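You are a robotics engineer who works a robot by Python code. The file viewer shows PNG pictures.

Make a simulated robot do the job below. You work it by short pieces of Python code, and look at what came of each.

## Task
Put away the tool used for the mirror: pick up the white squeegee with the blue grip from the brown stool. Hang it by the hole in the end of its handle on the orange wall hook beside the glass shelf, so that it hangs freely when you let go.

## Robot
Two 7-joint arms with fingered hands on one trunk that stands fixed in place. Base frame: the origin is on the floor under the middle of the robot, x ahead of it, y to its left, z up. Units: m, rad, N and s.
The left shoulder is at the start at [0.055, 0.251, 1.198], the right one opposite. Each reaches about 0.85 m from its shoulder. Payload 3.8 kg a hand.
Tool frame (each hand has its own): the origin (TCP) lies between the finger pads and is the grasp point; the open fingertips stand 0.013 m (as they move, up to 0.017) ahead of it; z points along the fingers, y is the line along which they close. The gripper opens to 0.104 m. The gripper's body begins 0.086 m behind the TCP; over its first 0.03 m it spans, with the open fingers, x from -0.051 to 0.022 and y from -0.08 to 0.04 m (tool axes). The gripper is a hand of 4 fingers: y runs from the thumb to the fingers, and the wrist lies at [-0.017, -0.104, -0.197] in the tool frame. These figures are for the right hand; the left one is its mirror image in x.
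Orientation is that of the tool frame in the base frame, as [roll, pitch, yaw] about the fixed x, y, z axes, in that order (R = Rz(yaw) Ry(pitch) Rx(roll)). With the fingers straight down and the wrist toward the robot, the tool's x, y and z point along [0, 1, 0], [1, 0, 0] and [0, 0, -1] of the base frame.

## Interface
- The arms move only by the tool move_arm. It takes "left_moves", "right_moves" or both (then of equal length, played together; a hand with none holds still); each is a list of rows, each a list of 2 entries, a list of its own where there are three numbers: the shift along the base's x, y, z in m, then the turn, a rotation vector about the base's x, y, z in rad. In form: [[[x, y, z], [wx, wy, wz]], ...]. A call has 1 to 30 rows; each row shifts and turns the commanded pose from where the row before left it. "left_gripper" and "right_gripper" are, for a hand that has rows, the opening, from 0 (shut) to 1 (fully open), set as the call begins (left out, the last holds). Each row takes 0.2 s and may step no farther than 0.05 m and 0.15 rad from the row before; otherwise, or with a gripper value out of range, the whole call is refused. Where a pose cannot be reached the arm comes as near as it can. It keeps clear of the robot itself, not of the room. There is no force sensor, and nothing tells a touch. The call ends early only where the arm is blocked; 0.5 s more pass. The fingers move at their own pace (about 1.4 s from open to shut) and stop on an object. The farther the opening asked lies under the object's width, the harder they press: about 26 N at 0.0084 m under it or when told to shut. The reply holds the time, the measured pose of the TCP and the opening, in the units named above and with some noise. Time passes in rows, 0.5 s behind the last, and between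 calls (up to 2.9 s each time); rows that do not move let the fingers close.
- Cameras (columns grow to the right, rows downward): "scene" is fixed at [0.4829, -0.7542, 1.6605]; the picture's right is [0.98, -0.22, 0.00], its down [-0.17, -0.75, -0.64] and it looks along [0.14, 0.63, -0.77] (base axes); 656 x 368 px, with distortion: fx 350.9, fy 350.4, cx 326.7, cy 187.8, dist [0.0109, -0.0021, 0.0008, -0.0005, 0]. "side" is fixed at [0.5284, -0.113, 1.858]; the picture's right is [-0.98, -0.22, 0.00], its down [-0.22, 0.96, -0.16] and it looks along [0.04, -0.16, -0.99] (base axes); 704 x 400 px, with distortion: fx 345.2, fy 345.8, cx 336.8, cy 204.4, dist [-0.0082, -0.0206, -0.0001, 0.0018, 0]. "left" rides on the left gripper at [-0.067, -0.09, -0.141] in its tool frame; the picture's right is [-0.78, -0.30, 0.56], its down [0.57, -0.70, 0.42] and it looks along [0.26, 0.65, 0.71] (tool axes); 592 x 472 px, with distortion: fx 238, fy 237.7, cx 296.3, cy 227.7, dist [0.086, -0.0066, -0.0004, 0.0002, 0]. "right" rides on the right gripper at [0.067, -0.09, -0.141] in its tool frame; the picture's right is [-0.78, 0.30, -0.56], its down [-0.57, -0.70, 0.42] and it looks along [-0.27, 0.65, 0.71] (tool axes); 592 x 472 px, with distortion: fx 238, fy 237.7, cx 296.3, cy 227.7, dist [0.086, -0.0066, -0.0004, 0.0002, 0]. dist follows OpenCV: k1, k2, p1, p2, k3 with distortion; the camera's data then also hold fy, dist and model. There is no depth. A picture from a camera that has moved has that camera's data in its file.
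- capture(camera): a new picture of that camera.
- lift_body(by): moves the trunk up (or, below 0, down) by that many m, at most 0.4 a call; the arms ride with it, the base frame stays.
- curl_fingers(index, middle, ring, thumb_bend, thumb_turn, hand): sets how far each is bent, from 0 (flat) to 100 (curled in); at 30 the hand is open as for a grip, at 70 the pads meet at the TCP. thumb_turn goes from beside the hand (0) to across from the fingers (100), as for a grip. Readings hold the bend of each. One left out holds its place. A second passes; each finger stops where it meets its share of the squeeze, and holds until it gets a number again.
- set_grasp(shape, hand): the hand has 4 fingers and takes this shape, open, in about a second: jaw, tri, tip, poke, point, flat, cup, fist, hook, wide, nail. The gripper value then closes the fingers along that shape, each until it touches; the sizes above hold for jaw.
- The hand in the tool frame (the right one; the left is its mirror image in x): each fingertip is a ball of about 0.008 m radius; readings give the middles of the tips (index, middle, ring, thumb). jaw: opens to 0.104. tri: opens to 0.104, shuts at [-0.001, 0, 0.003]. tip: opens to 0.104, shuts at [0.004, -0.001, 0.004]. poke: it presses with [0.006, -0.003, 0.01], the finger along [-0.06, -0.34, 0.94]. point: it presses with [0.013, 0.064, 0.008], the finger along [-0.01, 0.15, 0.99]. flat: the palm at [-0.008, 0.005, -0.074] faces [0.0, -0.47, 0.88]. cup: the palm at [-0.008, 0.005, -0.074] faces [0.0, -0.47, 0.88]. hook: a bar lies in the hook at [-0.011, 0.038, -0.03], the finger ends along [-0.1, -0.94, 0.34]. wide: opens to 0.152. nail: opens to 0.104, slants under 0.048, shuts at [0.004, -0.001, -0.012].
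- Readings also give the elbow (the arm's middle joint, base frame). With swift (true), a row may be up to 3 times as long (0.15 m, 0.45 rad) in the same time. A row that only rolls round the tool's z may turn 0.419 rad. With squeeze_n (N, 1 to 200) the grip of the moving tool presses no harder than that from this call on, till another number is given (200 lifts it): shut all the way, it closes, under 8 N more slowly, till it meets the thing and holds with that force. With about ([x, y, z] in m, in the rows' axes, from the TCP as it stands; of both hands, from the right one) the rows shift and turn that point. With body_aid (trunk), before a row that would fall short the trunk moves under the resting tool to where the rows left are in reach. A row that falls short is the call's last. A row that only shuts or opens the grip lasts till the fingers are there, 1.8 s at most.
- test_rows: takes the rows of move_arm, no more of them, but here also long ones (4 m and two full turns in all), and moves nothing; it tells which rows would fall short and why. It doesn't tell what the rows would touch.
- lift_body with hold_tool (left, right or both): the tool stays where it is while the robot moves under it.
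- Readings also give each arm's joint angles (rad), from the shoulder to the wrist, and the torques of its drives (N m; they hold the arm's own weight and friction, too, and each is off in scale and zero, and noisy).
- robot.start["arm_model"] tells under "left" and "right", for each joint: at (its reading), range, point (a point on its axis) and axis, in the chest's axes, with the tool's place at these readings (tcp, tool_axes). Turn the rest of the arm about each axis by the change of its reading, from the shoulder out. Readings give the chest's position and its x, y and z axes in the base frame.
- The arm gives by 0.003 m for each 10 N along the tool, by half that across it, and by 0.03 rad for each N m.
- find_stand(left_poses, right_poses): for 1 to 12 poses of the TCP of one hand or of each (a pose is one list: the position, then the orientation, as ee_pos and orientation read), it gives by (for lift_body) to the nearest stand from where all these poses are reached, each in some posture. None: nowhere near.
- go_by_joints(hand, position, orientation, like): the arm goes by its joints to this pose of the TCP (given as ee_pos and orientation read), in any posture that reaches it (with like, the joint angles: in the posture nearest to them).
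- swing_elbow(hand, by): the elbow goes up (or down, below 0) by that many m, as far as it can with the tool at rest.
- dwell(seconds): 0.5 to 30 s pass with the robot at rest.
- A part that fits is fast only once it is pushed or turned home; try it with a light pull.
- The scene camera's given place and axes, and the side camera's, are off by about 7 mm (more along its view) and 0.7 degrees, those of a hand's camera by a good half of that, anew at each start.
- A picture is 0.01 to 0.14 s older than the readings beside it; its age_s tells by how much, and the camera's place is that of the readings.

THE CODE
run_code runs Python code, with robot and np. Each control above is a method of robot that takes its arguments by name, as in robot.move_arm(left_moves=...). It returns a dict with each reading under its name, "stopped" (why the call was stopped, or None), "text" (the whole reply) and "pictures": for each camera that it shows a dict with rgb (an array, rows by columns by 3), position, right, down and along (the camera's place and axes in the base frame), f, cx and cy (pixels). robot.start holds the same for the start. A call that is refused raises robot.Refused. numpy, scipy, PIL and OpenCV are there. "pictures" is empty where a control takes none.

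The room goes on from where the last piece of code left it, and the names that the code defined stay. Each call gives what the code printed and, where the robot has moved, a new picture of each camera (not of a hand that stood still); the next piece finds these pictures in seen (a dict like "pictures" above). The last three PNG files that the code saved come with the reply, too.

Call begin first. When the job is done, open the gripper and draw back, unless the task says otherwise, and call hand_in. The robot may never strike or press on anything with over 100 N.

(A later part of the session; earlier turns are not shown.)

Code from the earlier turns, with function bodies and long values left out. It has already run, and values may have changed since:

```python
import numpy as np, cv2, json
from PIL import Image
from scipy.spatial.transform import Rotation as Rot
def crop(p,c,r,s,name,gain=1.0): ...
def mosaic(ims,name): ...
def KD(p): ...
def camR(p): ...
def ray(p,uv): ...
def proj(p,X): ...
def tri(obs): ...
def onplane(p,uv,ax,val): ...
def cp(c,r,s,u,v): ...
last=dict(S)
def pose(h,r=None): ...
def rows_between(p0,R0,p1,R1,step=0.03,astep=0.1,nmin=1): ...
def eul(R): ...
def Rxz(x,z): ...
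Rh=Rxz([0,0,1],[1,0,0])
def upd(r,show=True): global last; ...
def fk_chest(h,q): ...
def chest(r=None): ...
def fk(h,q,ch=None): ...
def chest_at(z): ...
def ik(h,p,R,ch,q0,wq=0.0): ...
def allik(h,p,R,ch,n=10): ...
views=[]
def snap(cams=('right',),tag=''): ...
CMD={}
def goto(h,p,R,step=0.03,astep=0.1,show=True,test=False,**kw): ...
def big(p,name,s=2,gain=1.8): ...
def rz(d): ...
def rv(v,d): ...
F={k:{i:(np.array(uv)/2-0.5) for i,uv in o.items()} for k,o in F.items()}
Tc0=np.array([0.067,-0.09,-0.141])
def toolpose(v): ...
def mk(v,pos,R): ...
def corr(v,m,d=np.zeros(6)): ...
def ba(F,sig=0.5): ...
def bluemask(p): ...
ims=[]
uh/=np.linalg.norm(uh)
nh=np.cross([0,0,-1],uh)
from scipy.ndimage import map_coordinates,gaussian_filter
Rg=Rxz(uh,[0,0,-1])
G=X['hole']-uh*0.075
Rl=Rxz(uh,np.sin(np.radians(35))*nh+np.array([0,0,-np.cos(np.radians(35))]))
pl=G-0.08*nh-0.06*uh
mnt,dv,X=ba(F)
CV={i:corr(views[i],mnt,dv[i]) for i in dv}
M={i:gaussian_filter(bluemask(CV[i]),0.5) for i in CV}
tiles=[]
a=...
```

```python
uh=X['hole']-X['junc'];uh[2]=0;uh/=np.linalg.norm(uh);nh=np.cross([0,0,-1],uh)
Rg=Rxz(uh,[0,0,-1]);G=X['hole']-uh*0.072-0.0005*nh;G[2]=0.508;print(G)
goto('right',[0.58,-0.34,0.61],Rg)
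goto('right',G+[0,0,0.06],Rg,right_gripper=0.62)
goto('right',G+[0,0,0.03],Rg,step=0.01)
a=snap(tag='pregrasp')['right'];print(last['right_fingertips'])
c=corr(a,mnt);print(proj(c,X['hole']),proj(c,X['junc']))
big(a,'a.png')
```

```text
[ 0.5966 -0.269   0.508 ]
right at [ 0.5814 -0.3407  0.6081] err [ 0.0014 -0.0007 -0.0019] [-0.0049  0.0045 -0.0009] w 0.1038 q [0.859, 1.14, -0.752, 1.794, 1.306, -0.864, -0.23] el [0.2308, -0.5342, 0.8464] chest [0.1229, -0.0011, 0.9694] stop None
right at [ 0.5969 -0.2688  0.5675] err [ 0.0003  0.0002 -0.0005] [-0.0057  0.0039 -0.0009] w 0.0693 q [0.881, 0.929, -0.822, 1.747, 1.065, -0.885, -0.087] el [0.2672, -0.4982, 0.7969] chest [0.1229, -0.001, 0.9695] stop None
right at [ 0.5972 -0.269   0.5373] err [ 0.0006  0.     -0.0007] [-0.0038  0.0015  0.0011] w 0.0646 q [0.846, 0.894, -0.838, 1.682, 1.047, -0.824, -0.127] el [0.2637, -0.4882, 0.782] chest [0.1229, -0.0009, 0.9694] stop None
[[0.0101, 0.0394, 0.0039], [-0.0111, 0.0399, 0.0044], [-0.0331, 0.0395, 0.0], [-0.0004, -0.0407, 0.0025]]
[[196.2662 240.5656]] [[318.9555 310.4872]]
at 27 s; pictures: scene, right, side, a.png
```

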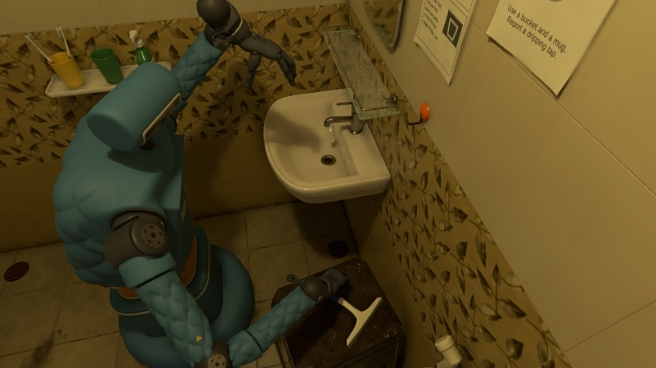

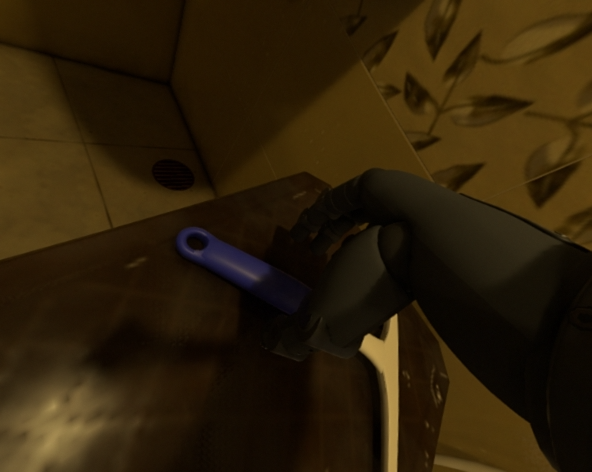

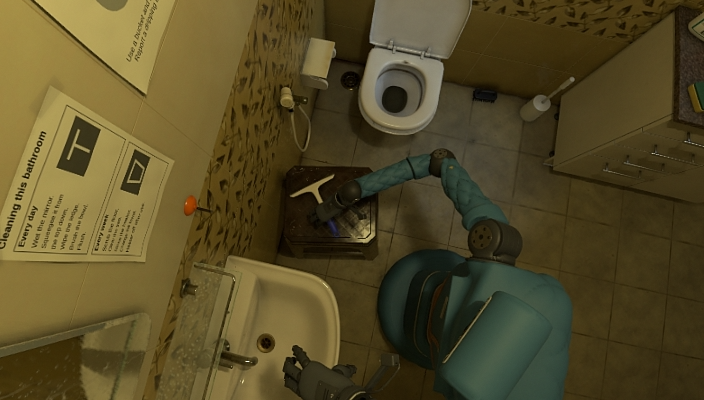

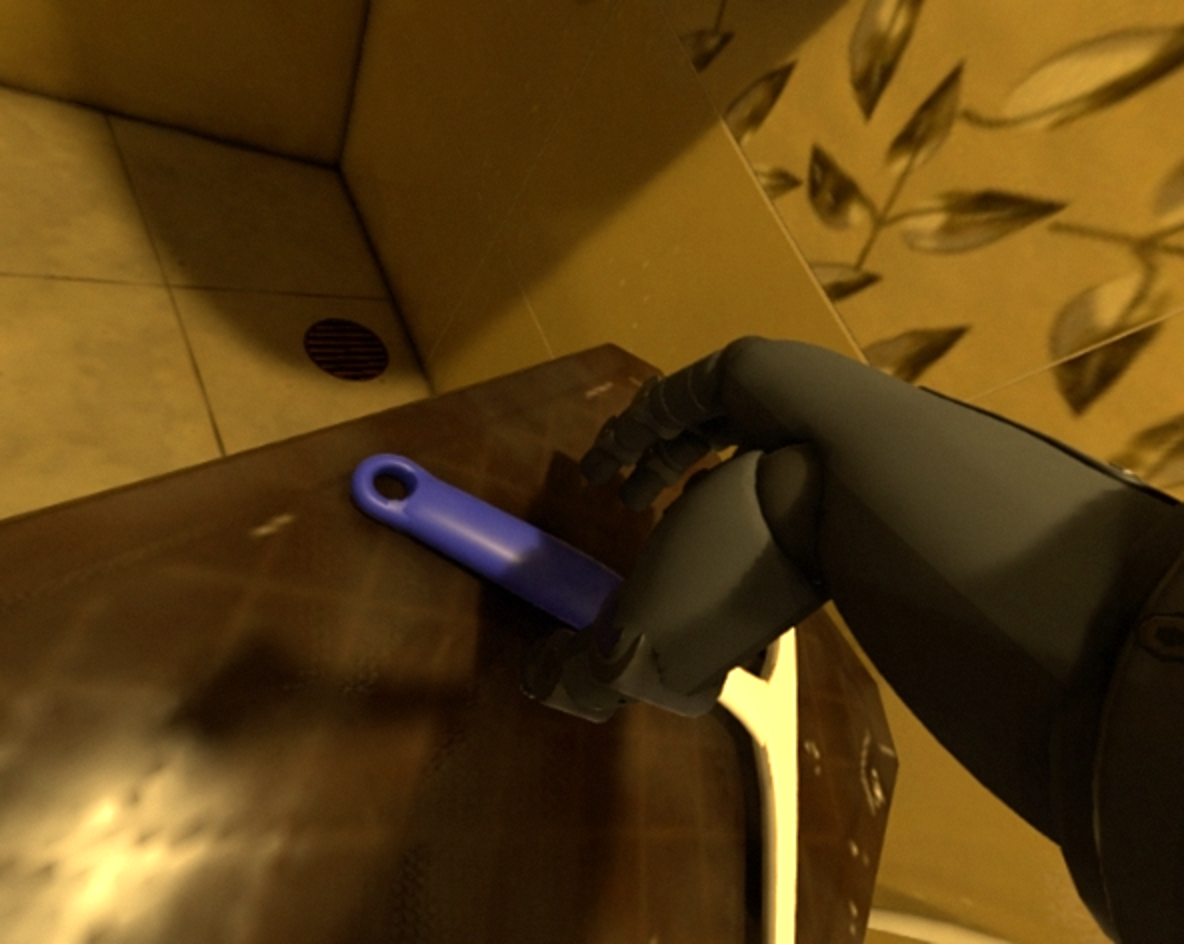

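```python
Z=[[0,0,0],[0,0,0]]
def grip(h,g,n=3,**kw):
    r=upd(robot.move_arm(**{h+'_moves':[Z]*n,h+'_gripper':g},**kw),False)
    print('w',last[h+'_gripper_width'],last[h+'_bend'],last[h+'_fingertips'],last[h+'_ee_pos'],r['stopped'])
goto('right',G,Rg,step=0.008)
a=snap(tag='atgrasp')['right']
grip('right',0.0,n=8,squeeze_n=8)
b=snap(tag='closed')['right']
mosaic([crop(a,(260,260),(110,110),3,None,3),crop(b,(260,260),(110,110),3,None,3)],'a.png')
```

```text
right at [ 0.5978 -0.2703  0.5056] err [ 0.0012 -0.0013 -0.0024] [-0.0038  0.0015  0.0011] w 0.0646 q [0.84, 0.867, -0.883, 1.606, 1.051, -0.752, -0.164] el [0.2668, -0.4827, 0.7779] chest [0.124, 0.0003, 0.9692] stop None
w 0.0204 [64.0, 64.0, 65.0, 60.0, 100.0] [[0.0081, 0.0149, 0.0032], [-0.0107, 0.0157, 0.0036], [-0.0311, 0.014, 0.0005], [-0.0002, -0.0216, 0.0029]] [0.5979, -0.2702, 0.5057] None
at 31 s; pictures: scene, right, side, a.png
```

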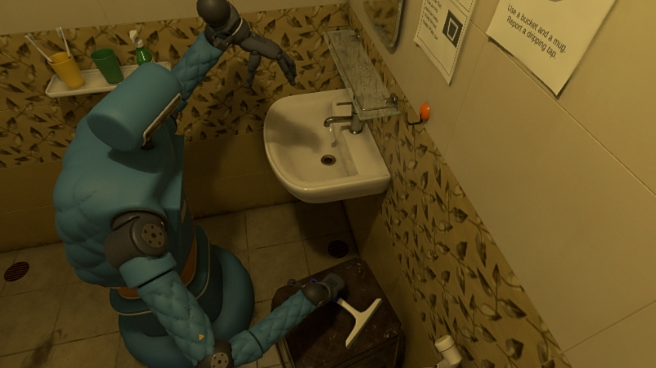

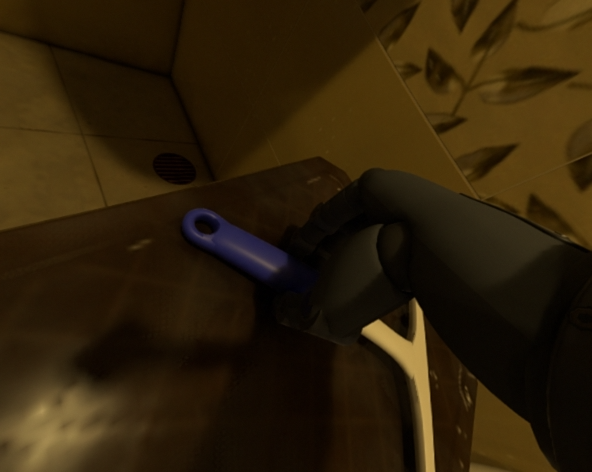

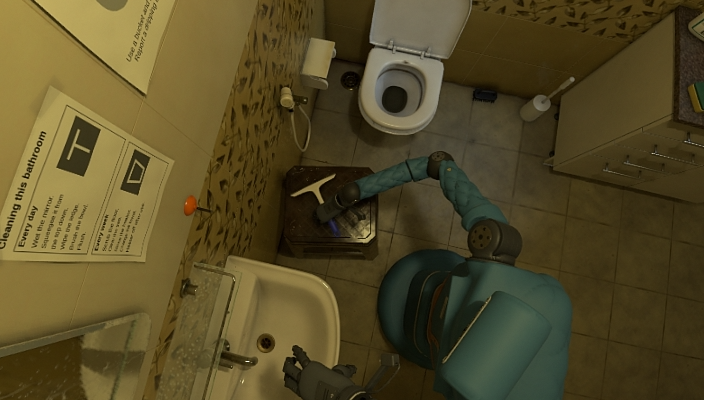

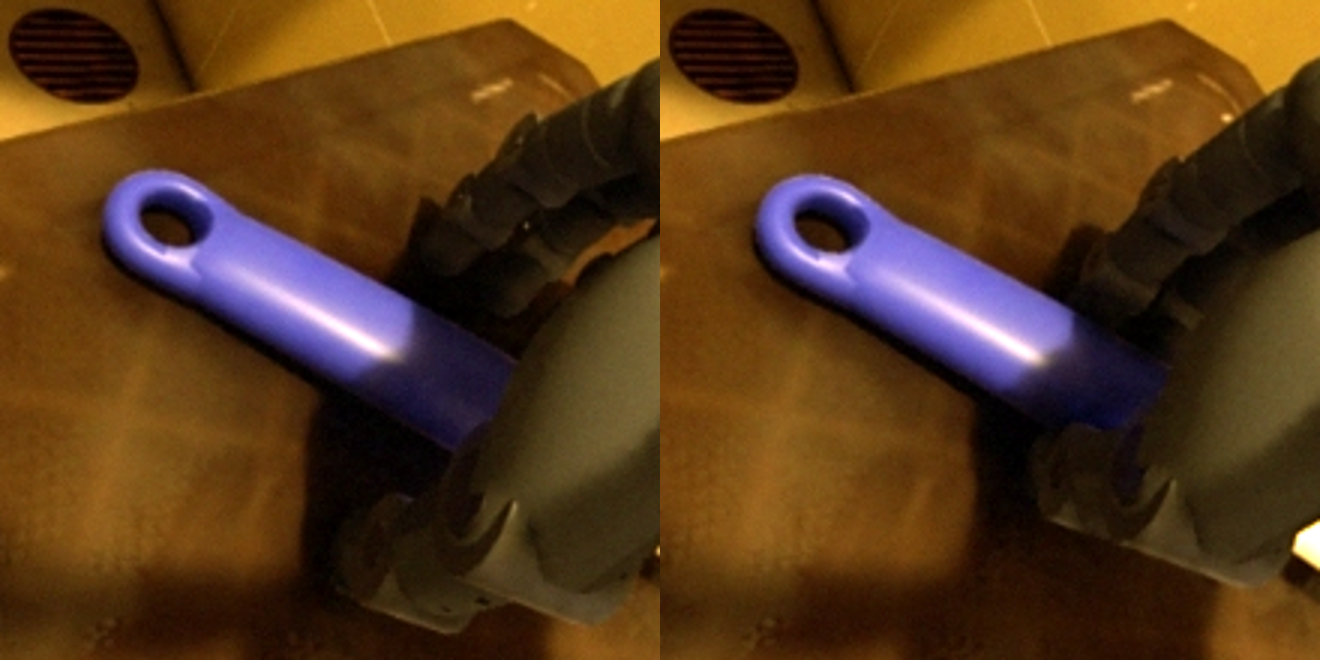

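```python
grip('right',0.0,n=4,squeeze_n=18)
a=snap(tag='closed2')['right']
goto('right',G+[0,0,0.03],Rg,step=0.006)
print(last['right_fingertips'])
b=snap(tag='lift')['right']
mosaic([crop(a,(290,290),(160,160),2,None,3),crop(b,(290,290),(160,160),2,None,3)],'a.png')
```

```text
w 0.0186 [64.0, 65.0, 66.0, 60.0, 100.0] [[0.0081, 0.0149, 0.0032], [-0.0105, 0.0155, 0.003], [-0.0313, 0.0137, -0.0001], [-0.0001, -0.0212, 0.003]] [0.5978, -0.2703, 0.5057] None
right at [ 0.5973 -0.2694  0.537 ] err [ 0.0007 -0.0004 -0.001 ] [-0.0038  0.0015  0.0011] w 0.0186 q [0.862, 0.906, -0.86, 1.688, 1.052, -0.813, -0.113] el [0.2648, -0.4924, 0.7883] chest [0.124, 0.0003, 0.9692] stop None
[[0.0081, 0.0149, 0.0032], [-0.0105, 0.0155, 0.003], [-0.0313, 0.0137, -0.0001], [-0.0001, -0.0212, 0.003]]
at 34 s; pictures: scene, right, side, a.png
```

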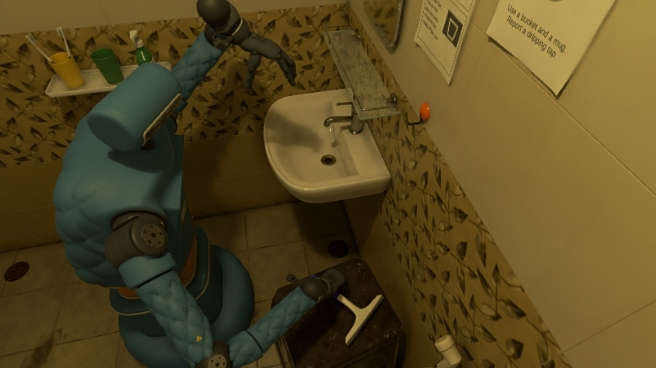

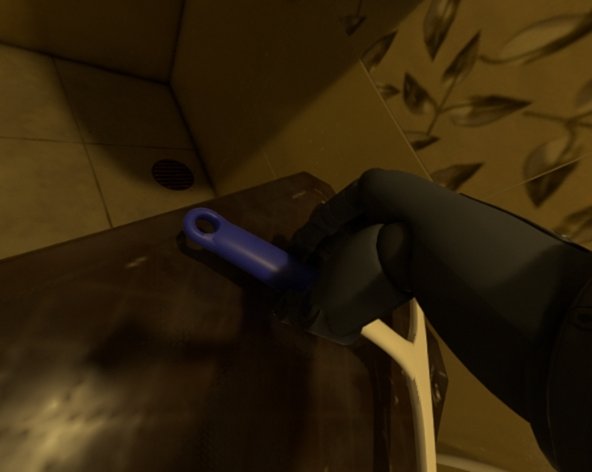

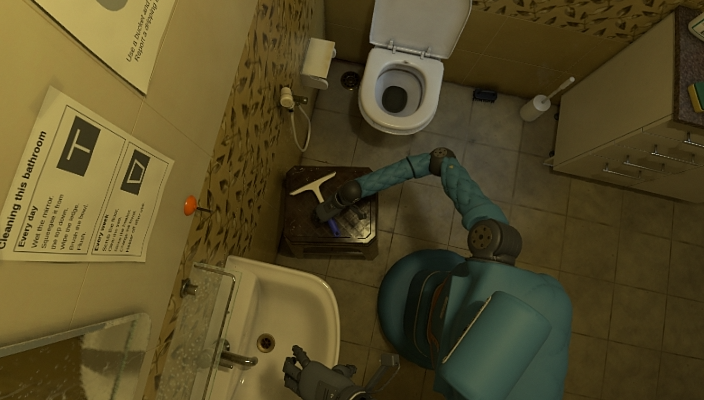

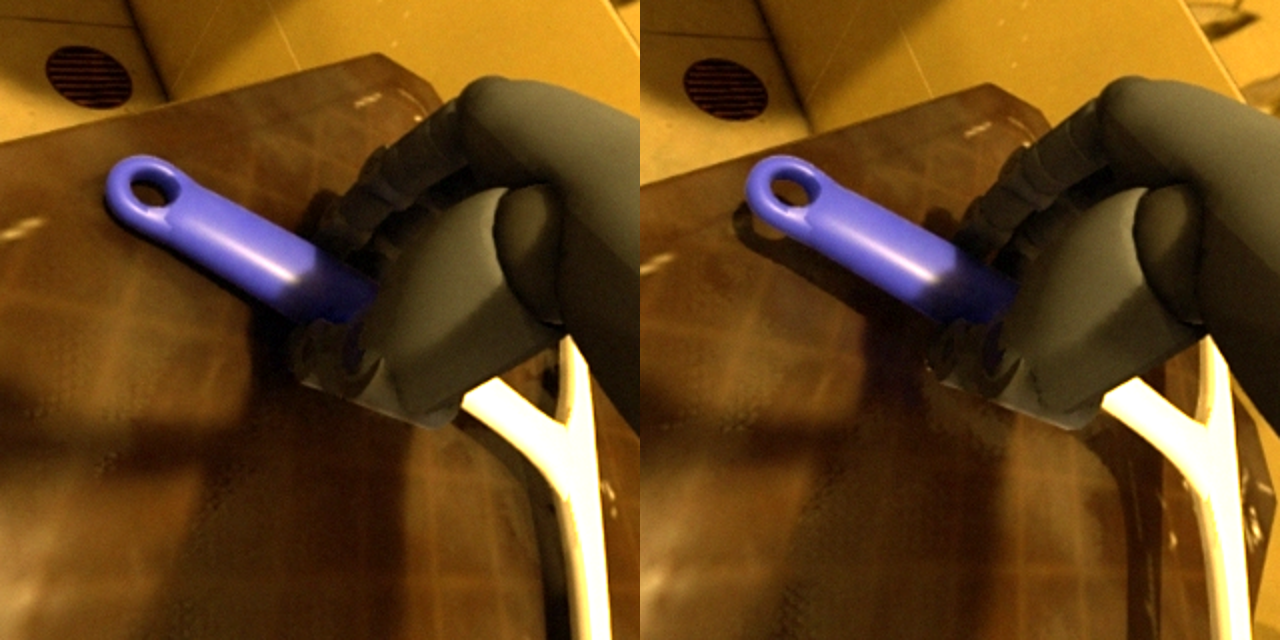

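```python
goto('right',[0.595,-0.32,0.66],Rg,step=0.02)
snap(tag='carry')
p0,R0=CMD['right']
W=[(np.array([0.66,-0.33,0.90]),Rh),(np.array([0.72,-0.2,1.03]),Rh),(np.array([0.83,-0.157,1.05]),Rh)]
rows=[];a,A=p0,R0
for b,B in W:
    rows+=rows_between(a,A,b,B,0.045,0.13);a,A=b,B
print(len(rows),np.degrees(Rot.from_matrix(Rh@Rg.T).magnitude()))
print(robot.test_rows(right_moves=rows)['text'])
q=np.array(last['right_joint angles']);a,A=p0.copy(),R0.copy()
for d,w in rows:
    a=a+d;A=Rot.from_rotvec(w).as_matrix()@A
    q,e=ik('right',a,A,chest(),q,wq=0.03);pts=fk('right',q)[2]
    print(a.round(2),q.round(2),round(e,3),'el',pts[3].round(2),'wr',pts[5].round(2))
```

```text
right at [ 0.5961 -0.32    0.659 ] err [ 0.0011  0.     -0.001 ] [-0.0038  0.0015  0.0011] w 0.0177 q [0.979, 1.107, -0.735, 1.836, 1.3, -1.002, -0.15] el [0.2532, -0.5315, 0.85] chest [0.124, 0.0001, 0.9692] stop None
28 144.4939532881172
every row is in reach
right fingertips at the last pose, as now bent (base frame): [[0.837, -0.172, 1.057], [0.837, -0.172, 1.038], [0.832, -0.171, 1.018], [0.836, -0.136, 1.049]]
[ 0.6  -0.32  0.67] [ 0.92  1.15 -0.7   1.86  1.32 -0.89 -0.08] 0.0 el [ 0.24 -0.54  0.85] wr [ 0.51 -0.41  0.86]
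[ 0.6  -0.32  0.68] [ 0.87  1.2  -0.66  1.89  1.32 -0.79  0.02] 0.0 el [ 0.23 -0.54  0.86] wr [ 0.5  -0.42  0.86]
[ 0.6  -0.32  0.7 ] [ 0.81  1.24 -0.62  1.92  1.3  -0.68  0.14] 0.0 el [ 0.22 -0.55  0.87] wr [ 0.49 -0.42  0.86]
[ 0.61 -0.32  0.71] [ 0.74  1.27 -0.58  1.96  1.24 -0.57  0.29] 0.0 el [ 0.21 -0.55  0.87] wr [ 0.48 -0.43  0.86]
[ 0.61 -0.32  0.72] [ 0.66  1.29 -0.52  1.99  1.13 -0.48  0.48] 0.0 el [ 0.2  -0.56  0.88] wr [ 0.47 -0.43  0.85]
[ 0.61 -0.32  0.73] [ 0.52  1.28 -0.38  2.03  0.96 -0.44  0.7 ] 0.001 el [ 0.19 -0.55  0.87] wr [ 0.46 -0.42  0.85]
[ 0.62 -0.32  0.74] [ 0.38  1.2  -0.2   2.06  0.82 -0.46  0.85] 0.001 el [ 0.18 -0.55  0.84] wr [ 0.45 -0.42  0.85]
[ 0.62 -0.32  0.76] [ 0.3   1.09 -0.07  2.1   0.7  -0.51  0.95] 0.0 el [ 0.17 -0.53  0.81] wr [ 0.44 -0.41  0.85]
[ 0.62 -0.32  0.77] [ 0.26  0.96  0.01  2.13  0.6  -0.57  1.02] 0.0 el [ 0.16 -0.51  0.78] wr [ 0.43 -0.41  0.84]
[ 0.63 -0.32  0.78] [ 0.26  0.83  0.07  2.17  0.5  -0.63  1.08] 0.0 el [ 0.16 -0.49  0.75] wr [ 0.42 -0.4   0.84]
[ 0.63 -0.33  0.79] [ 0.27  0.7   0.11  2.2   0.39 -0.68  1.13] 0.0 el [ 0.16 -0.46  0.72] wr [ 0.42 -0.38  0.84]
[ 0.63 -0.33  0.8 ] [ 0.29  0.57  0.13  2.23  0.29 -0.73  1.18] 0.0 el [ 0.16 -0.43  0.69] wr [ 0.42 -0.37  0.84]
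[ 0.64 -0.33  0.82] [ 0.32  0.44  0.14  2.25  0.17 -0.77  1.24] 0.0 el [ 0.17 -0.39  0.67] wr [ 0.42 -0.35  0.84]
[ 0.64 -0.33  0.83] [ 0.35  0.32  0.14  2.27  0.05 -0.8   1.3 ] 0.0 el [ 0.18 -0.36  0.66] wr [ 0.42 -0.34  0.84]
[ 0.64 -0.33  0.84] [ 0.39  0.22  0.13  2.28 -0.09 -0.82  1.38] 0.0 el [ 0.19 -0.32  0.65] wr [ 0.42 -0.32  0.84]
[ 0.65 -0.33  0.85] [ 0.42  0.14  0.11  2.28 -0.24 -0.85  1.49] 0.0 el [ 0.2  -0.3   0.65] wr [ 0.43 -0.3   0.85]
[ 0.65 -0.33  0.86] [ 0.46  0.08  0.07  2.27 -0.4  -0.89  1.62] 0.0 el [ 0.21 -0.28  0.65] wr [ 0.43 -0.28  0.85]
[ 0.65 -0.33  0.88] [ 0.5   0.05  0.02  2.26 -0.56 -0.95  1.77] 0.0 el [ 0.23 -0.27  0.65] wr [ 0.44 -0.26  0.86]
[ 0.66 -0.33  0.89] [ 0.56  0.03 -0.04  2.23 -0.71 -1.03  1.93] 0.0 el [ 0.24 -0.26  0.66] wr [ 0.45 -0.24  0.87]
[ 0.66 -0.33  0.9 ] [ 0.62  0.02 -0.09  2.2  -0.83 -1.13  2.06] 0.0 el [ 0.26 -0.25  0.66] wr [ 0.46 -0.23  0.88]
[ 0.67 -0.3   0.93] [ 0.72  0.02 -0.18  2.16 -0.87 -1.23  2.07] 0.0 el [ 0.29 -0.25  0.68] wr [ 0.48 -0.2   0.91]
[ 0.68 -0.28  0.95] [ 0.83  0.01 -0.26  2.11 -0.9  -1.32  2.07] 0.0 el [ 0.32 -0.24  0.7 ] wr [ 0.49 -0.17  0.94]
[ 0.7  -0.25  0.98] [ 0.94 -0.02 -0.32  2.05 -0.92 -1.4   2.07] 0.0 el [ 0.35 -0.23  0.72] wr [ 0.5  -0.15  0.96]
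[ 0.71 -0.23  1.  ] [ 1.05 -0.05 -0.38  1.97 -0.94 -1.47  2.08] 0.0 el [ 0.37 -0.22  0.74] wr [ 0.51 -0.12  0.99]
[ 0.72 -0.2   1.03] [ 1.16 -0.08 -0.43  1.87 -0.95 -1.52  2.1 ] 0.0 el [ 0.4  -0.21  0.77] wr [ 0.52 -0.1   1.01]
[ 0.76 -0.19  1.04] [ 1.25 -0.08 -0.45  1.69 -0.92 -1.49  2.2 ] 0.0 el [ 0.41 -0.21  0.79] wr [ 0.56 -0.08  1.02]
[ 0.79 -0.17  1.04] [ 1.35 -0.09 -0.47  1.49 -0.9  -1.46  2.3 ] 0.0 el [ 0.43 -0.21  0.82] wr [ 0.6  -0.07  1.03]
[ 0.83 -0.16  1.05] [ 1.47 -0.11 -0.51  1.26 -0.87 -1.41  2.41] 0.0 el [ 0.44 -0.2   0.86] wr [ 0.63 -0.05  1.03]
at 36 s; pictures: scene, right, side
```

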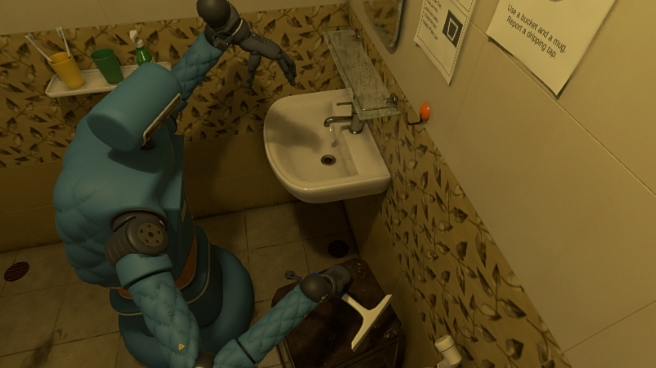

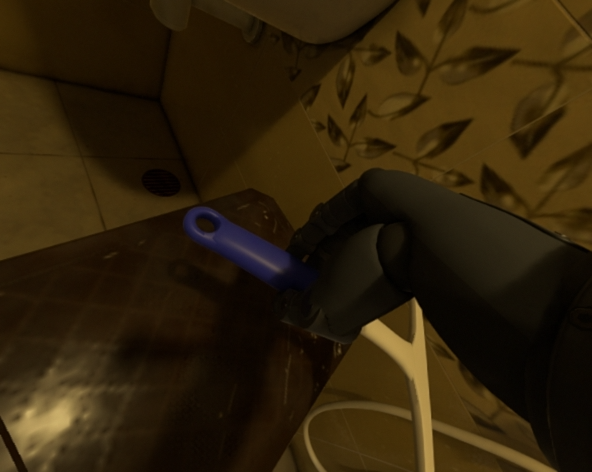

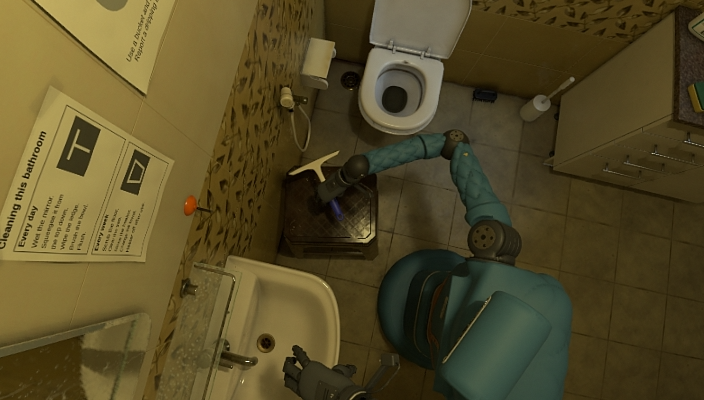

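```python
pg,Rgr=toolpose([v for v in views if v['tag']=='atgrasp'][0])
SQ={k:Rgr.T@(X[k]-pg) for k in('hole','junc','tipA','tipB')};print(SQ)
p0,R0=CMD['right'];w=Rot.from_matrix(Rh@R0.T).as_rotvec()
for t in np.linspace(0,1,7):
    p=p0+(np.array([0.64,-0.35,0.90])-p0)*t;R=Rot.from_rotvec(w*t).as_matrix()@R0
    print(round(t,2),p+R@SQ['tipA'],p+R@SQ['tipB'],'cam',p+R@Tc0)
Rm=Rot.from_rotvec(w*0.5).as_matrix()@R0
goto('right',[0.605,-0.35,0.78],Rm,step=0.02,astep=0.07)
print(last['right_fingertips'])
```

```text
{'hole': array([0.0735, 0.0001, 0.0054]), 'junc': array([-0.0402, -0.    , -0.0079]), 'tipA': array([-0.1455,  0.1009,  0.0053]), 'tipB': array([-0.1481, -0.0996,  0.0064])}
0.0 [ 0.7649 -0.3699  0.6547] [ 0.6105 -0.4977  0.6536] cam [ 0.4829 -0.3244  0.801 ]
0.17 [ 0.7524 -0.4192  0.6959] [ 0.5731 -0.4918  0.6434] cam [ 0.4707 -0.3322  0.8227]
0.33 [ 0.7294 -0.4596  0.7223] [ 0.5491 -0.4607  0.6347] cam [ 0.4619 -0.3294  0.8426]
0.5 [ 0.7012 -0.4849  0.7363] [ 0.5441 -0.4109  0.636 ] cam [ 0.4592 -0.3173  0.8643]
0.67 [ 0.6739 -0.4915  0.7423] [ 0.5602 -0.3519  0.654 ] cam [ 0.4645 -0.299   0.8909]
0.83 [ 0.6537 -0.4791  0.7462] [ 0.596  -0.2948  0.6926] cam [ 0.4781 -0.2784  0.9248]
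1.0 [ 0.6453 -0.4509  0.7545] [ 0.6464 -0.2504  0.7519] cam [ 0.499 -0.26   0.967]
right at [ 0.6068 -0.3505  0.7789] err [ 0.0018 -0.0005 -0.0011] [-0.0037  0.0028 -0.0025] w 0.0173 q [0.052, 1.049, 0.15, 2.206, 0.365, -0.489, 1.388] el [0.1253, -0.5325, 0.8043] chest [0.1237, -0.0, 0.9688] stop None
[[0.0081, 0.0149, 0.0032], [-0.0115, 0.0154, 0.0033], [-0.0313, 0.0137, -0.0001], [0.0007, -0.0209, 0.0029]]
at 40 s; pictures: scene, right, side
```

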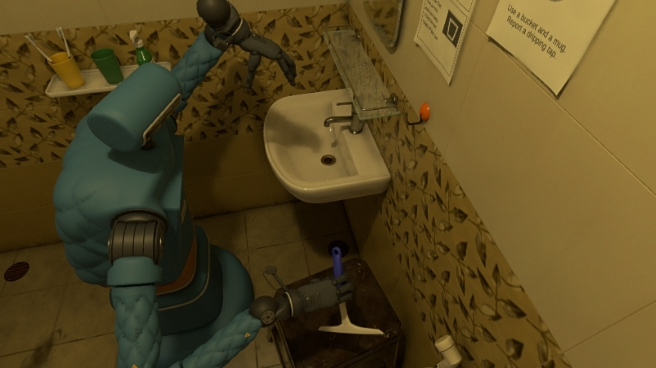

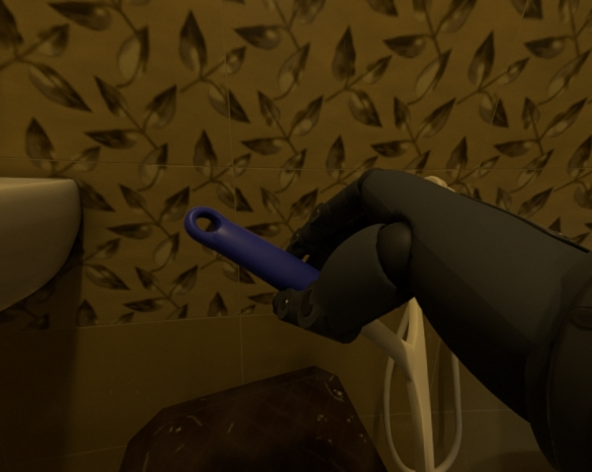

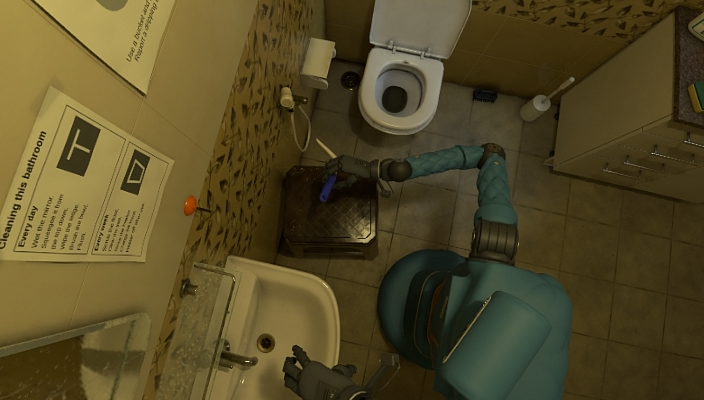

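```python
def ringc(p,c=(205,223),r=26):
    m=gaussian_filter(bluemask(p),0.6)
    x0,y0=int(c[0]-r),int(c[1]-r);s=cv2.resize(m[y0:y0+2*r,x0:x0+2*r],None,fx=6,fy=6,interpolation=cv2.INTER_CUBIC)
    b=(s>0).astype(np.uint8);n,lab,st,ce=cv2.connectedComponentsWithStats(1-b)
    best=None
    for i in range(1,n):
        x,y,w,h,a=st[i]
        if x>0 and y>0 and x+w<12*r and y+h<12*r and(best is None or a>st[best][4]): best=i
    if best is None: return None
    return np.array([x0+(ce[best][0]+.5)/6-.5,y0+(ce[best][1]+.5)/6-.5]),st[best][4]/36
snap(tag='carry')
goto('right',[0.68,-0.34,0.92],Rh,step=0.02,astep=0.07)
print(last['right_fingertips'])
snap(tag='carry')
for v in views[9:]: print(v['id'],v['tag'],ringc(v))
mosaic([crop(v,(310,330),(140,140),2,None,3) for v in (views[12],views[-1])],'a.png')
```

```text
right at [ 0.681  -0.3409  0.9188] err [ 0.001  -0.0009 -0.0012] [ 0.003   0.0061 -0.0064] w 0.0172 q [0.716, 0.054, -0.087, 2.152, -0.778, -1.178, 2.046] el [0.2884, -0.2684, 0.6772] chest [0.1238, 0.0001, 0.9678] stop None
[[0.0081, 0.0149, 0.0032], [-0.0115, 0.0154, 0.0033], [-0.0313, 0.0137, -0.0001], [0.0002, -0.0209, 0.0033]]
9 atgrasp (array([205.4725, 225.1782]), np.float64(129.16666666666666))
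10 closed (array([203.7091, 227.05  ]), np.float64(133.72222222222223))
11 closed2 (array([204.3152, 226.4294]), np.float64(130.58333333333334))
12 lift (array([204.6712, 225.8185]), np.float64(164.5))
13 carry (array([204.8735, 224.7859]), np.float64(173.27777777777777))
14 carry (array([204.778 , 223.3089]), np.float64(224.72222222222223))
15 carry (array([205.0596, 224.2648]), np.float64(247.27777777777777))
at 45 s; pictures: scene, right, side, a.png
```

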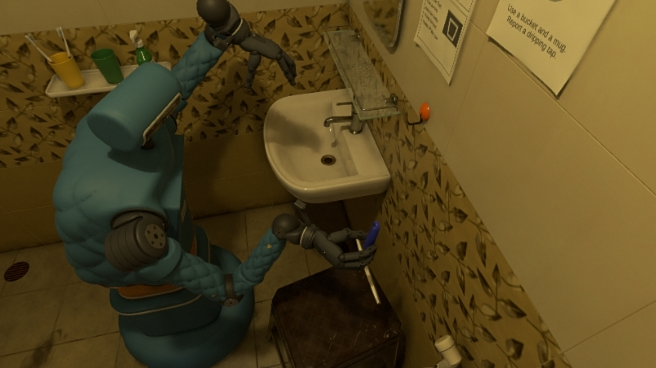

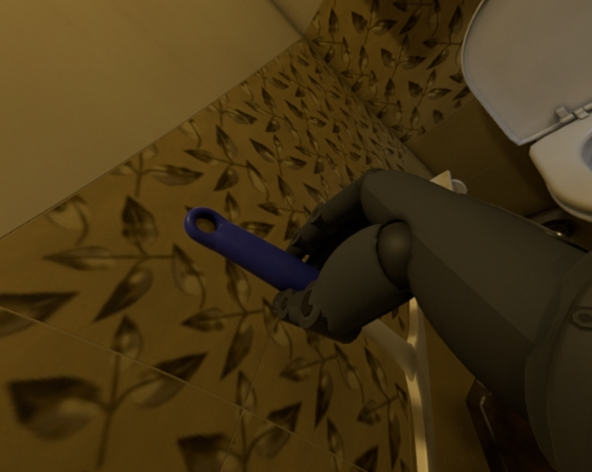

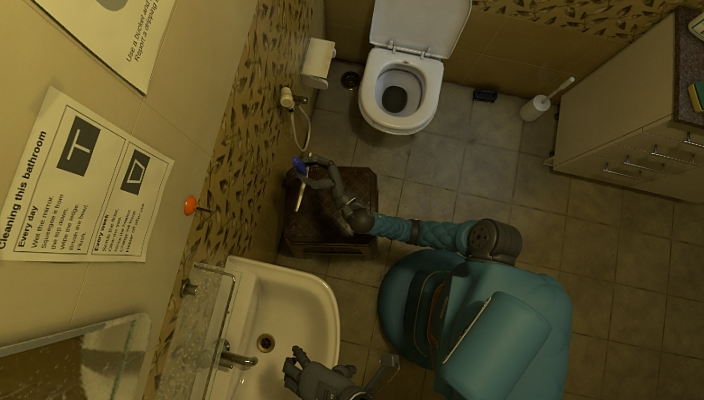

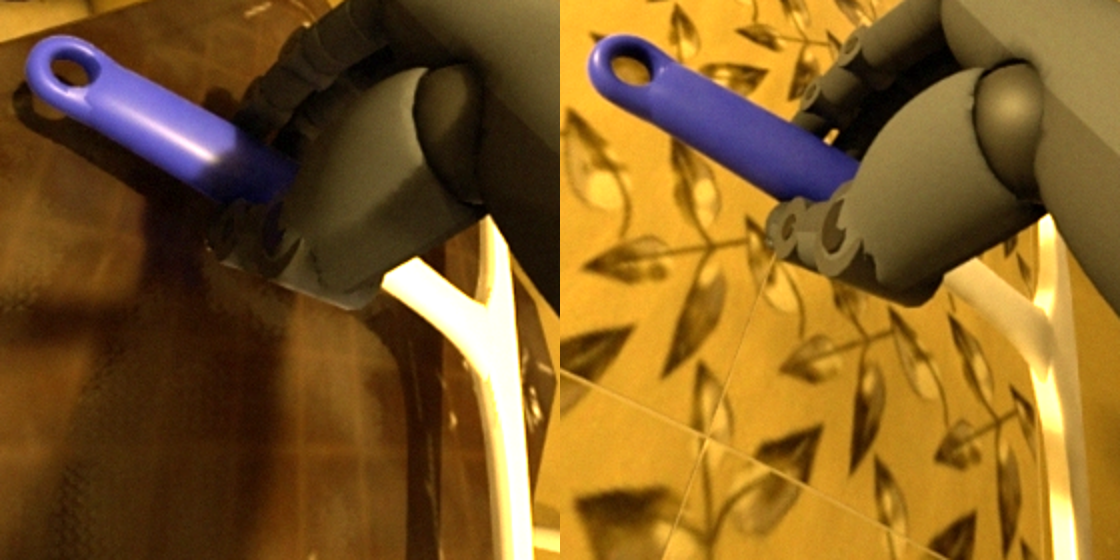

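```python
pl,Rl_=pose('left')
goto('left',pl+[0.0,0.07,0.03],Rl_)
goto('right',[0.72,-0.30,1.04],Rh,step=0.02);a=snap(tag='hook')['right']
goto('right',[0.74,-0.22,1.03],Rh,step=0.02);b=snap(tag='hook')['right']
big(a,'a.png');big(b,'b.png')
```

```text
left at [0.5095 0.1593 1.1547] err [-0.0005  0.0011  0.0012] [0. 0. 0.] w 0.1038 q [2.651, 0.574, -1.251, 1.602, 1.682, -1.948, 1.065] el [0.336, 0.3977, 1.17] chest [0.1227, -0.0012, 0.9705] stop None
right at [ 0.7217 -0.3007  1.039 ] err [ 0.0017 -0.0007 -0.001 ] [0.0023 0.0064 0.0026] w 0.0171 q [1.185, 0.223, -0.349, 1.981, -0.644, -1.555, 2.103] el [0.3966, -0.3128, 0.7794] chest [0.1239, 0.0, 0.969] stop None
right at [ 0.7397 -0.2215  1.0292] err [-0.0003 -0.0015 -0.0008] [0.0022 0.0043 0.0016] w 0.017 q [1.288, 0.159, -0.581, 1.831, -0.723, -1.656, 2.276] el [0.4168, -0.2844, 0.802] chest [0.1241, 0.0002, 0.9688] stop None
at 50 s; pictures: scene, right, left, side, a.png, b.png
```

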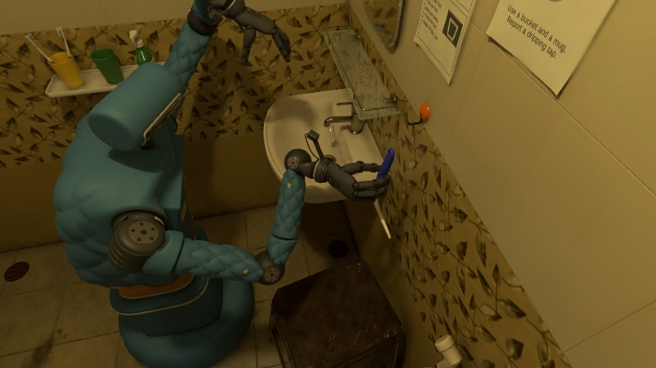

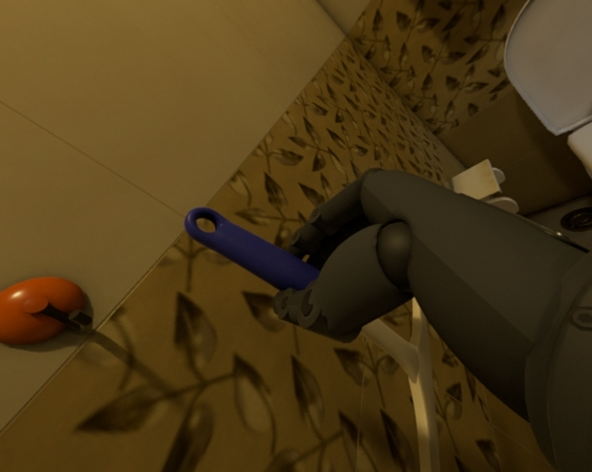

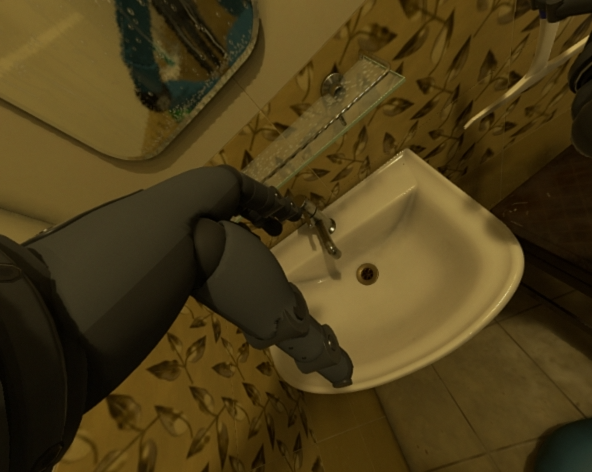

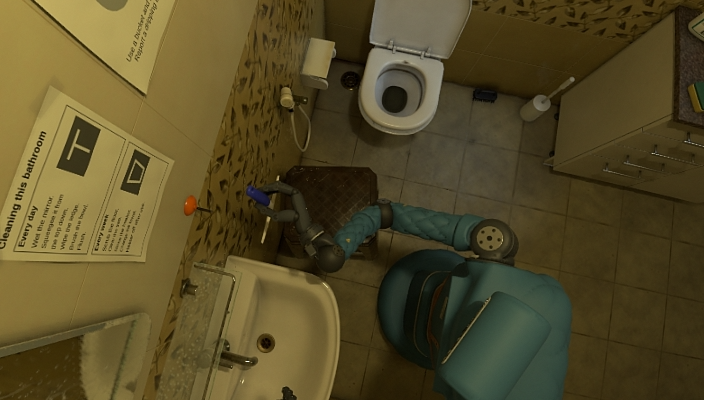

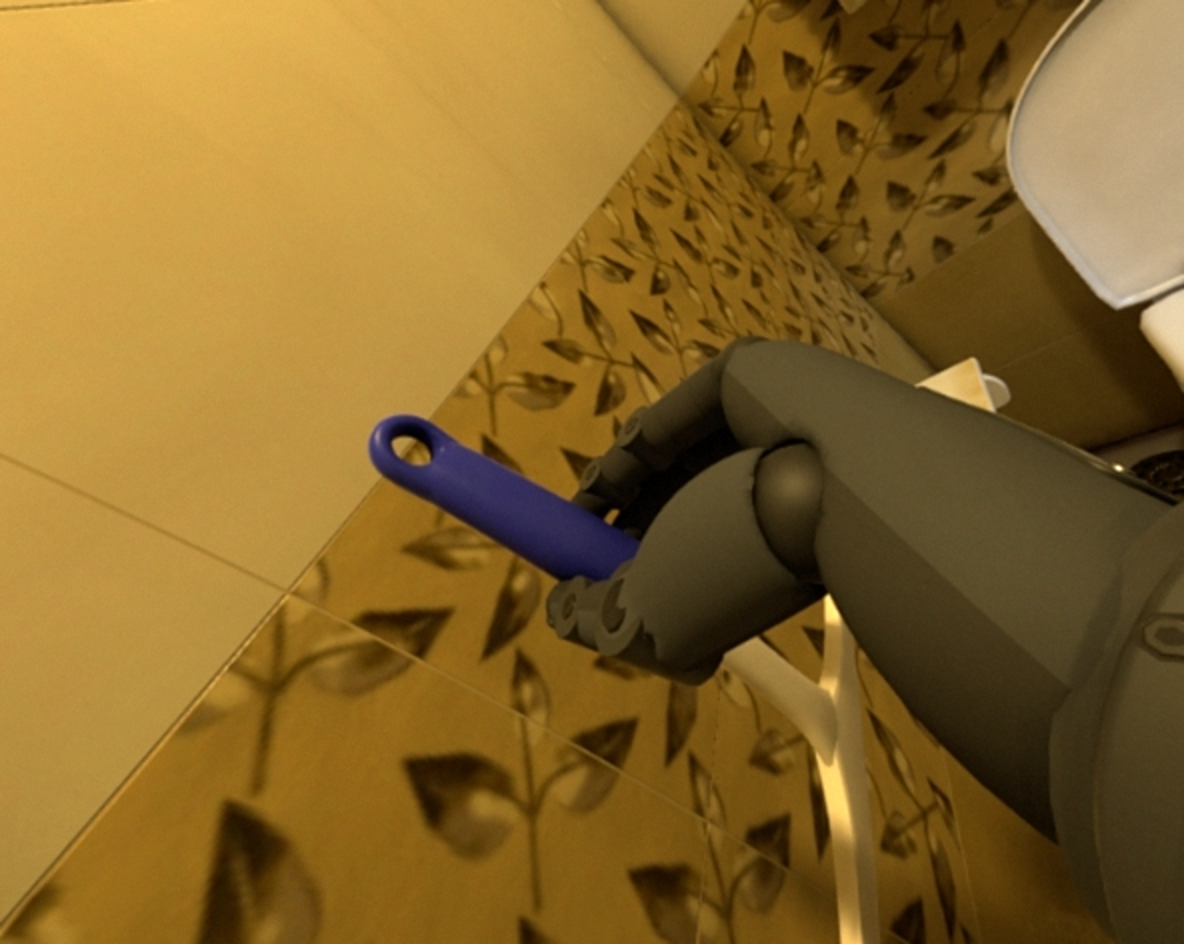

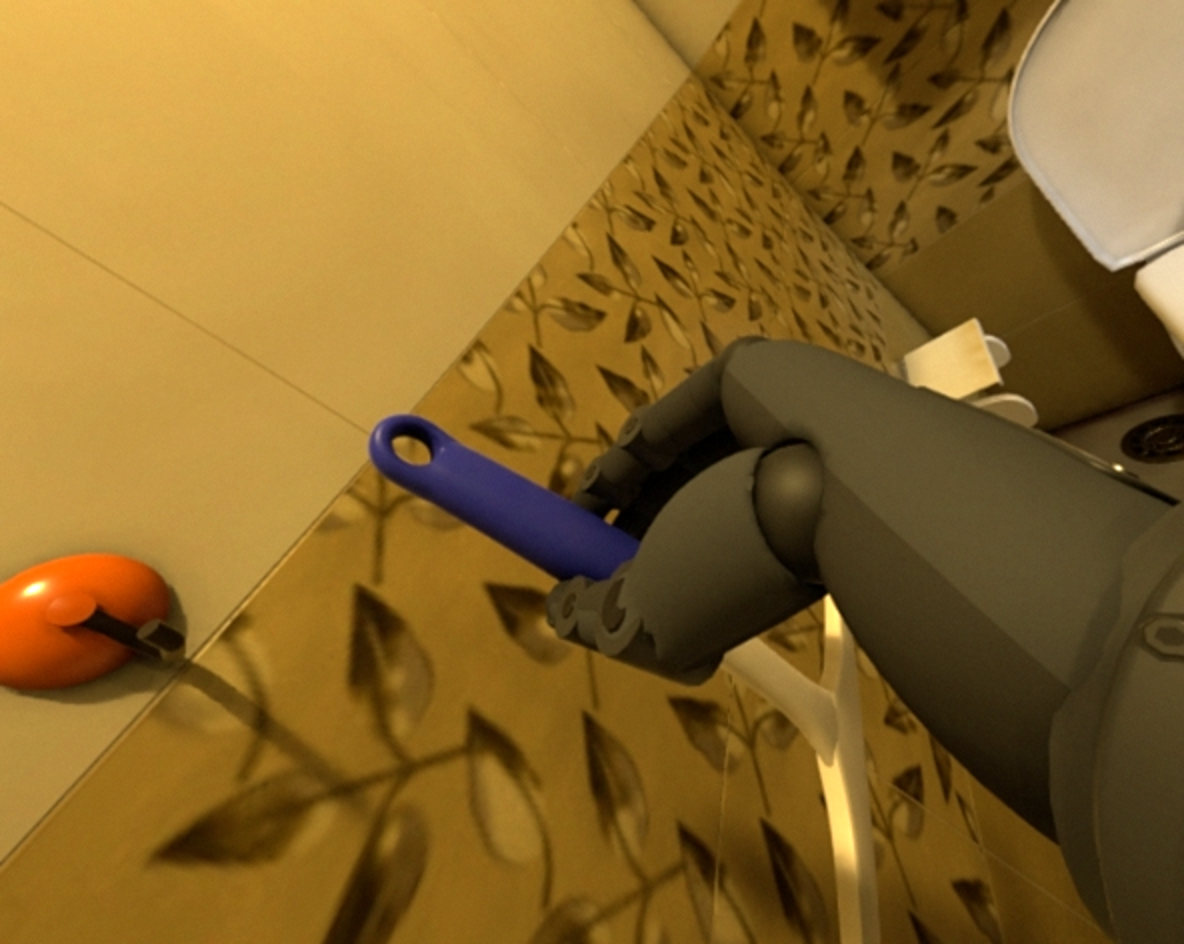

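```python
hv=[b]
for p in([0.775,-0.19,1.015],[0.765,-0.125,1.01],[0.72,-0.07,1.03],[0.75,-0.15,1.11]):
    goto('right',p,Rh,step=0.015);hv.append(snap(tag='hook')['right'])
H0=np.array([0.83,-0.157,1.13]);cs=[]
ims=[]
for v in hv:
    c=proj(corr(v,mnt),H0)[0].round();cs.append(c);print(v['id'],c);ims.append(crop(v,c,40,7,None,2.5))
mosaic(ims[:2],'a.png');mosaic(ims[2:4],'b.png');mosaic(ims[4:],'c.png')
```

```text
right at [ 0.7761 -0.1899  1.0131] err [ 0.0011  0.0001 -0.0019] [0.0022 0.0043 0.0006] w 0.017 q [1.325, 0.086, -0.628, 1.639, -0.761, -1.592, 2.384] el [0.4236, -0.2605, 0.8087] chest [0.1242, 0.0005, 0.9691] stop None
right at [ 0.7653 -0.1249  1.008 ] err [ 0.0003  0.0001 -0.002 ] [0.0004 0.0038 0.0006] w 0.0173 q [1.367, -0.026, -0.738, 1.552, -0.82, -1.679, 2.449] el [0.4279, -0.2234, 0.8208] chest [0.124, 0.0005, 0.9693] stop None
right at [ 0.7204 -0.0726  1.0297] err [ 0.0004 -0.0026 -0.0003] [0.0004 0.0038 0.0026] w 0.0173 q [1.543, -0.026, -0.99, 1.588, -0.663, -1.962, 2.536] el [0.448, -0.2189, 0.868] chest [0.1239, 0.0003, 0.9683] stop None
right at [ 0.7514 -0.1515  1.109 ] err [ 0.0014 -0.0015 -0.001 ] [0.004  0.0055 0.0036] w 0.0173 q [1.627, 0.072, -0.77, 1.592, -0.583, -1.819, 2.36] el [0.4544, -0.2527, 0.9014] chest [0.124, -0.0001, 0.9683] stop None
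17 [ 76. 317.]
18 [ 93. 252.]
19 [154. 193.]
20 [198. 197.]
21 [234. 283.]
at 56 s; pictures: scene, right, side, a.png, b.png, c.png
```

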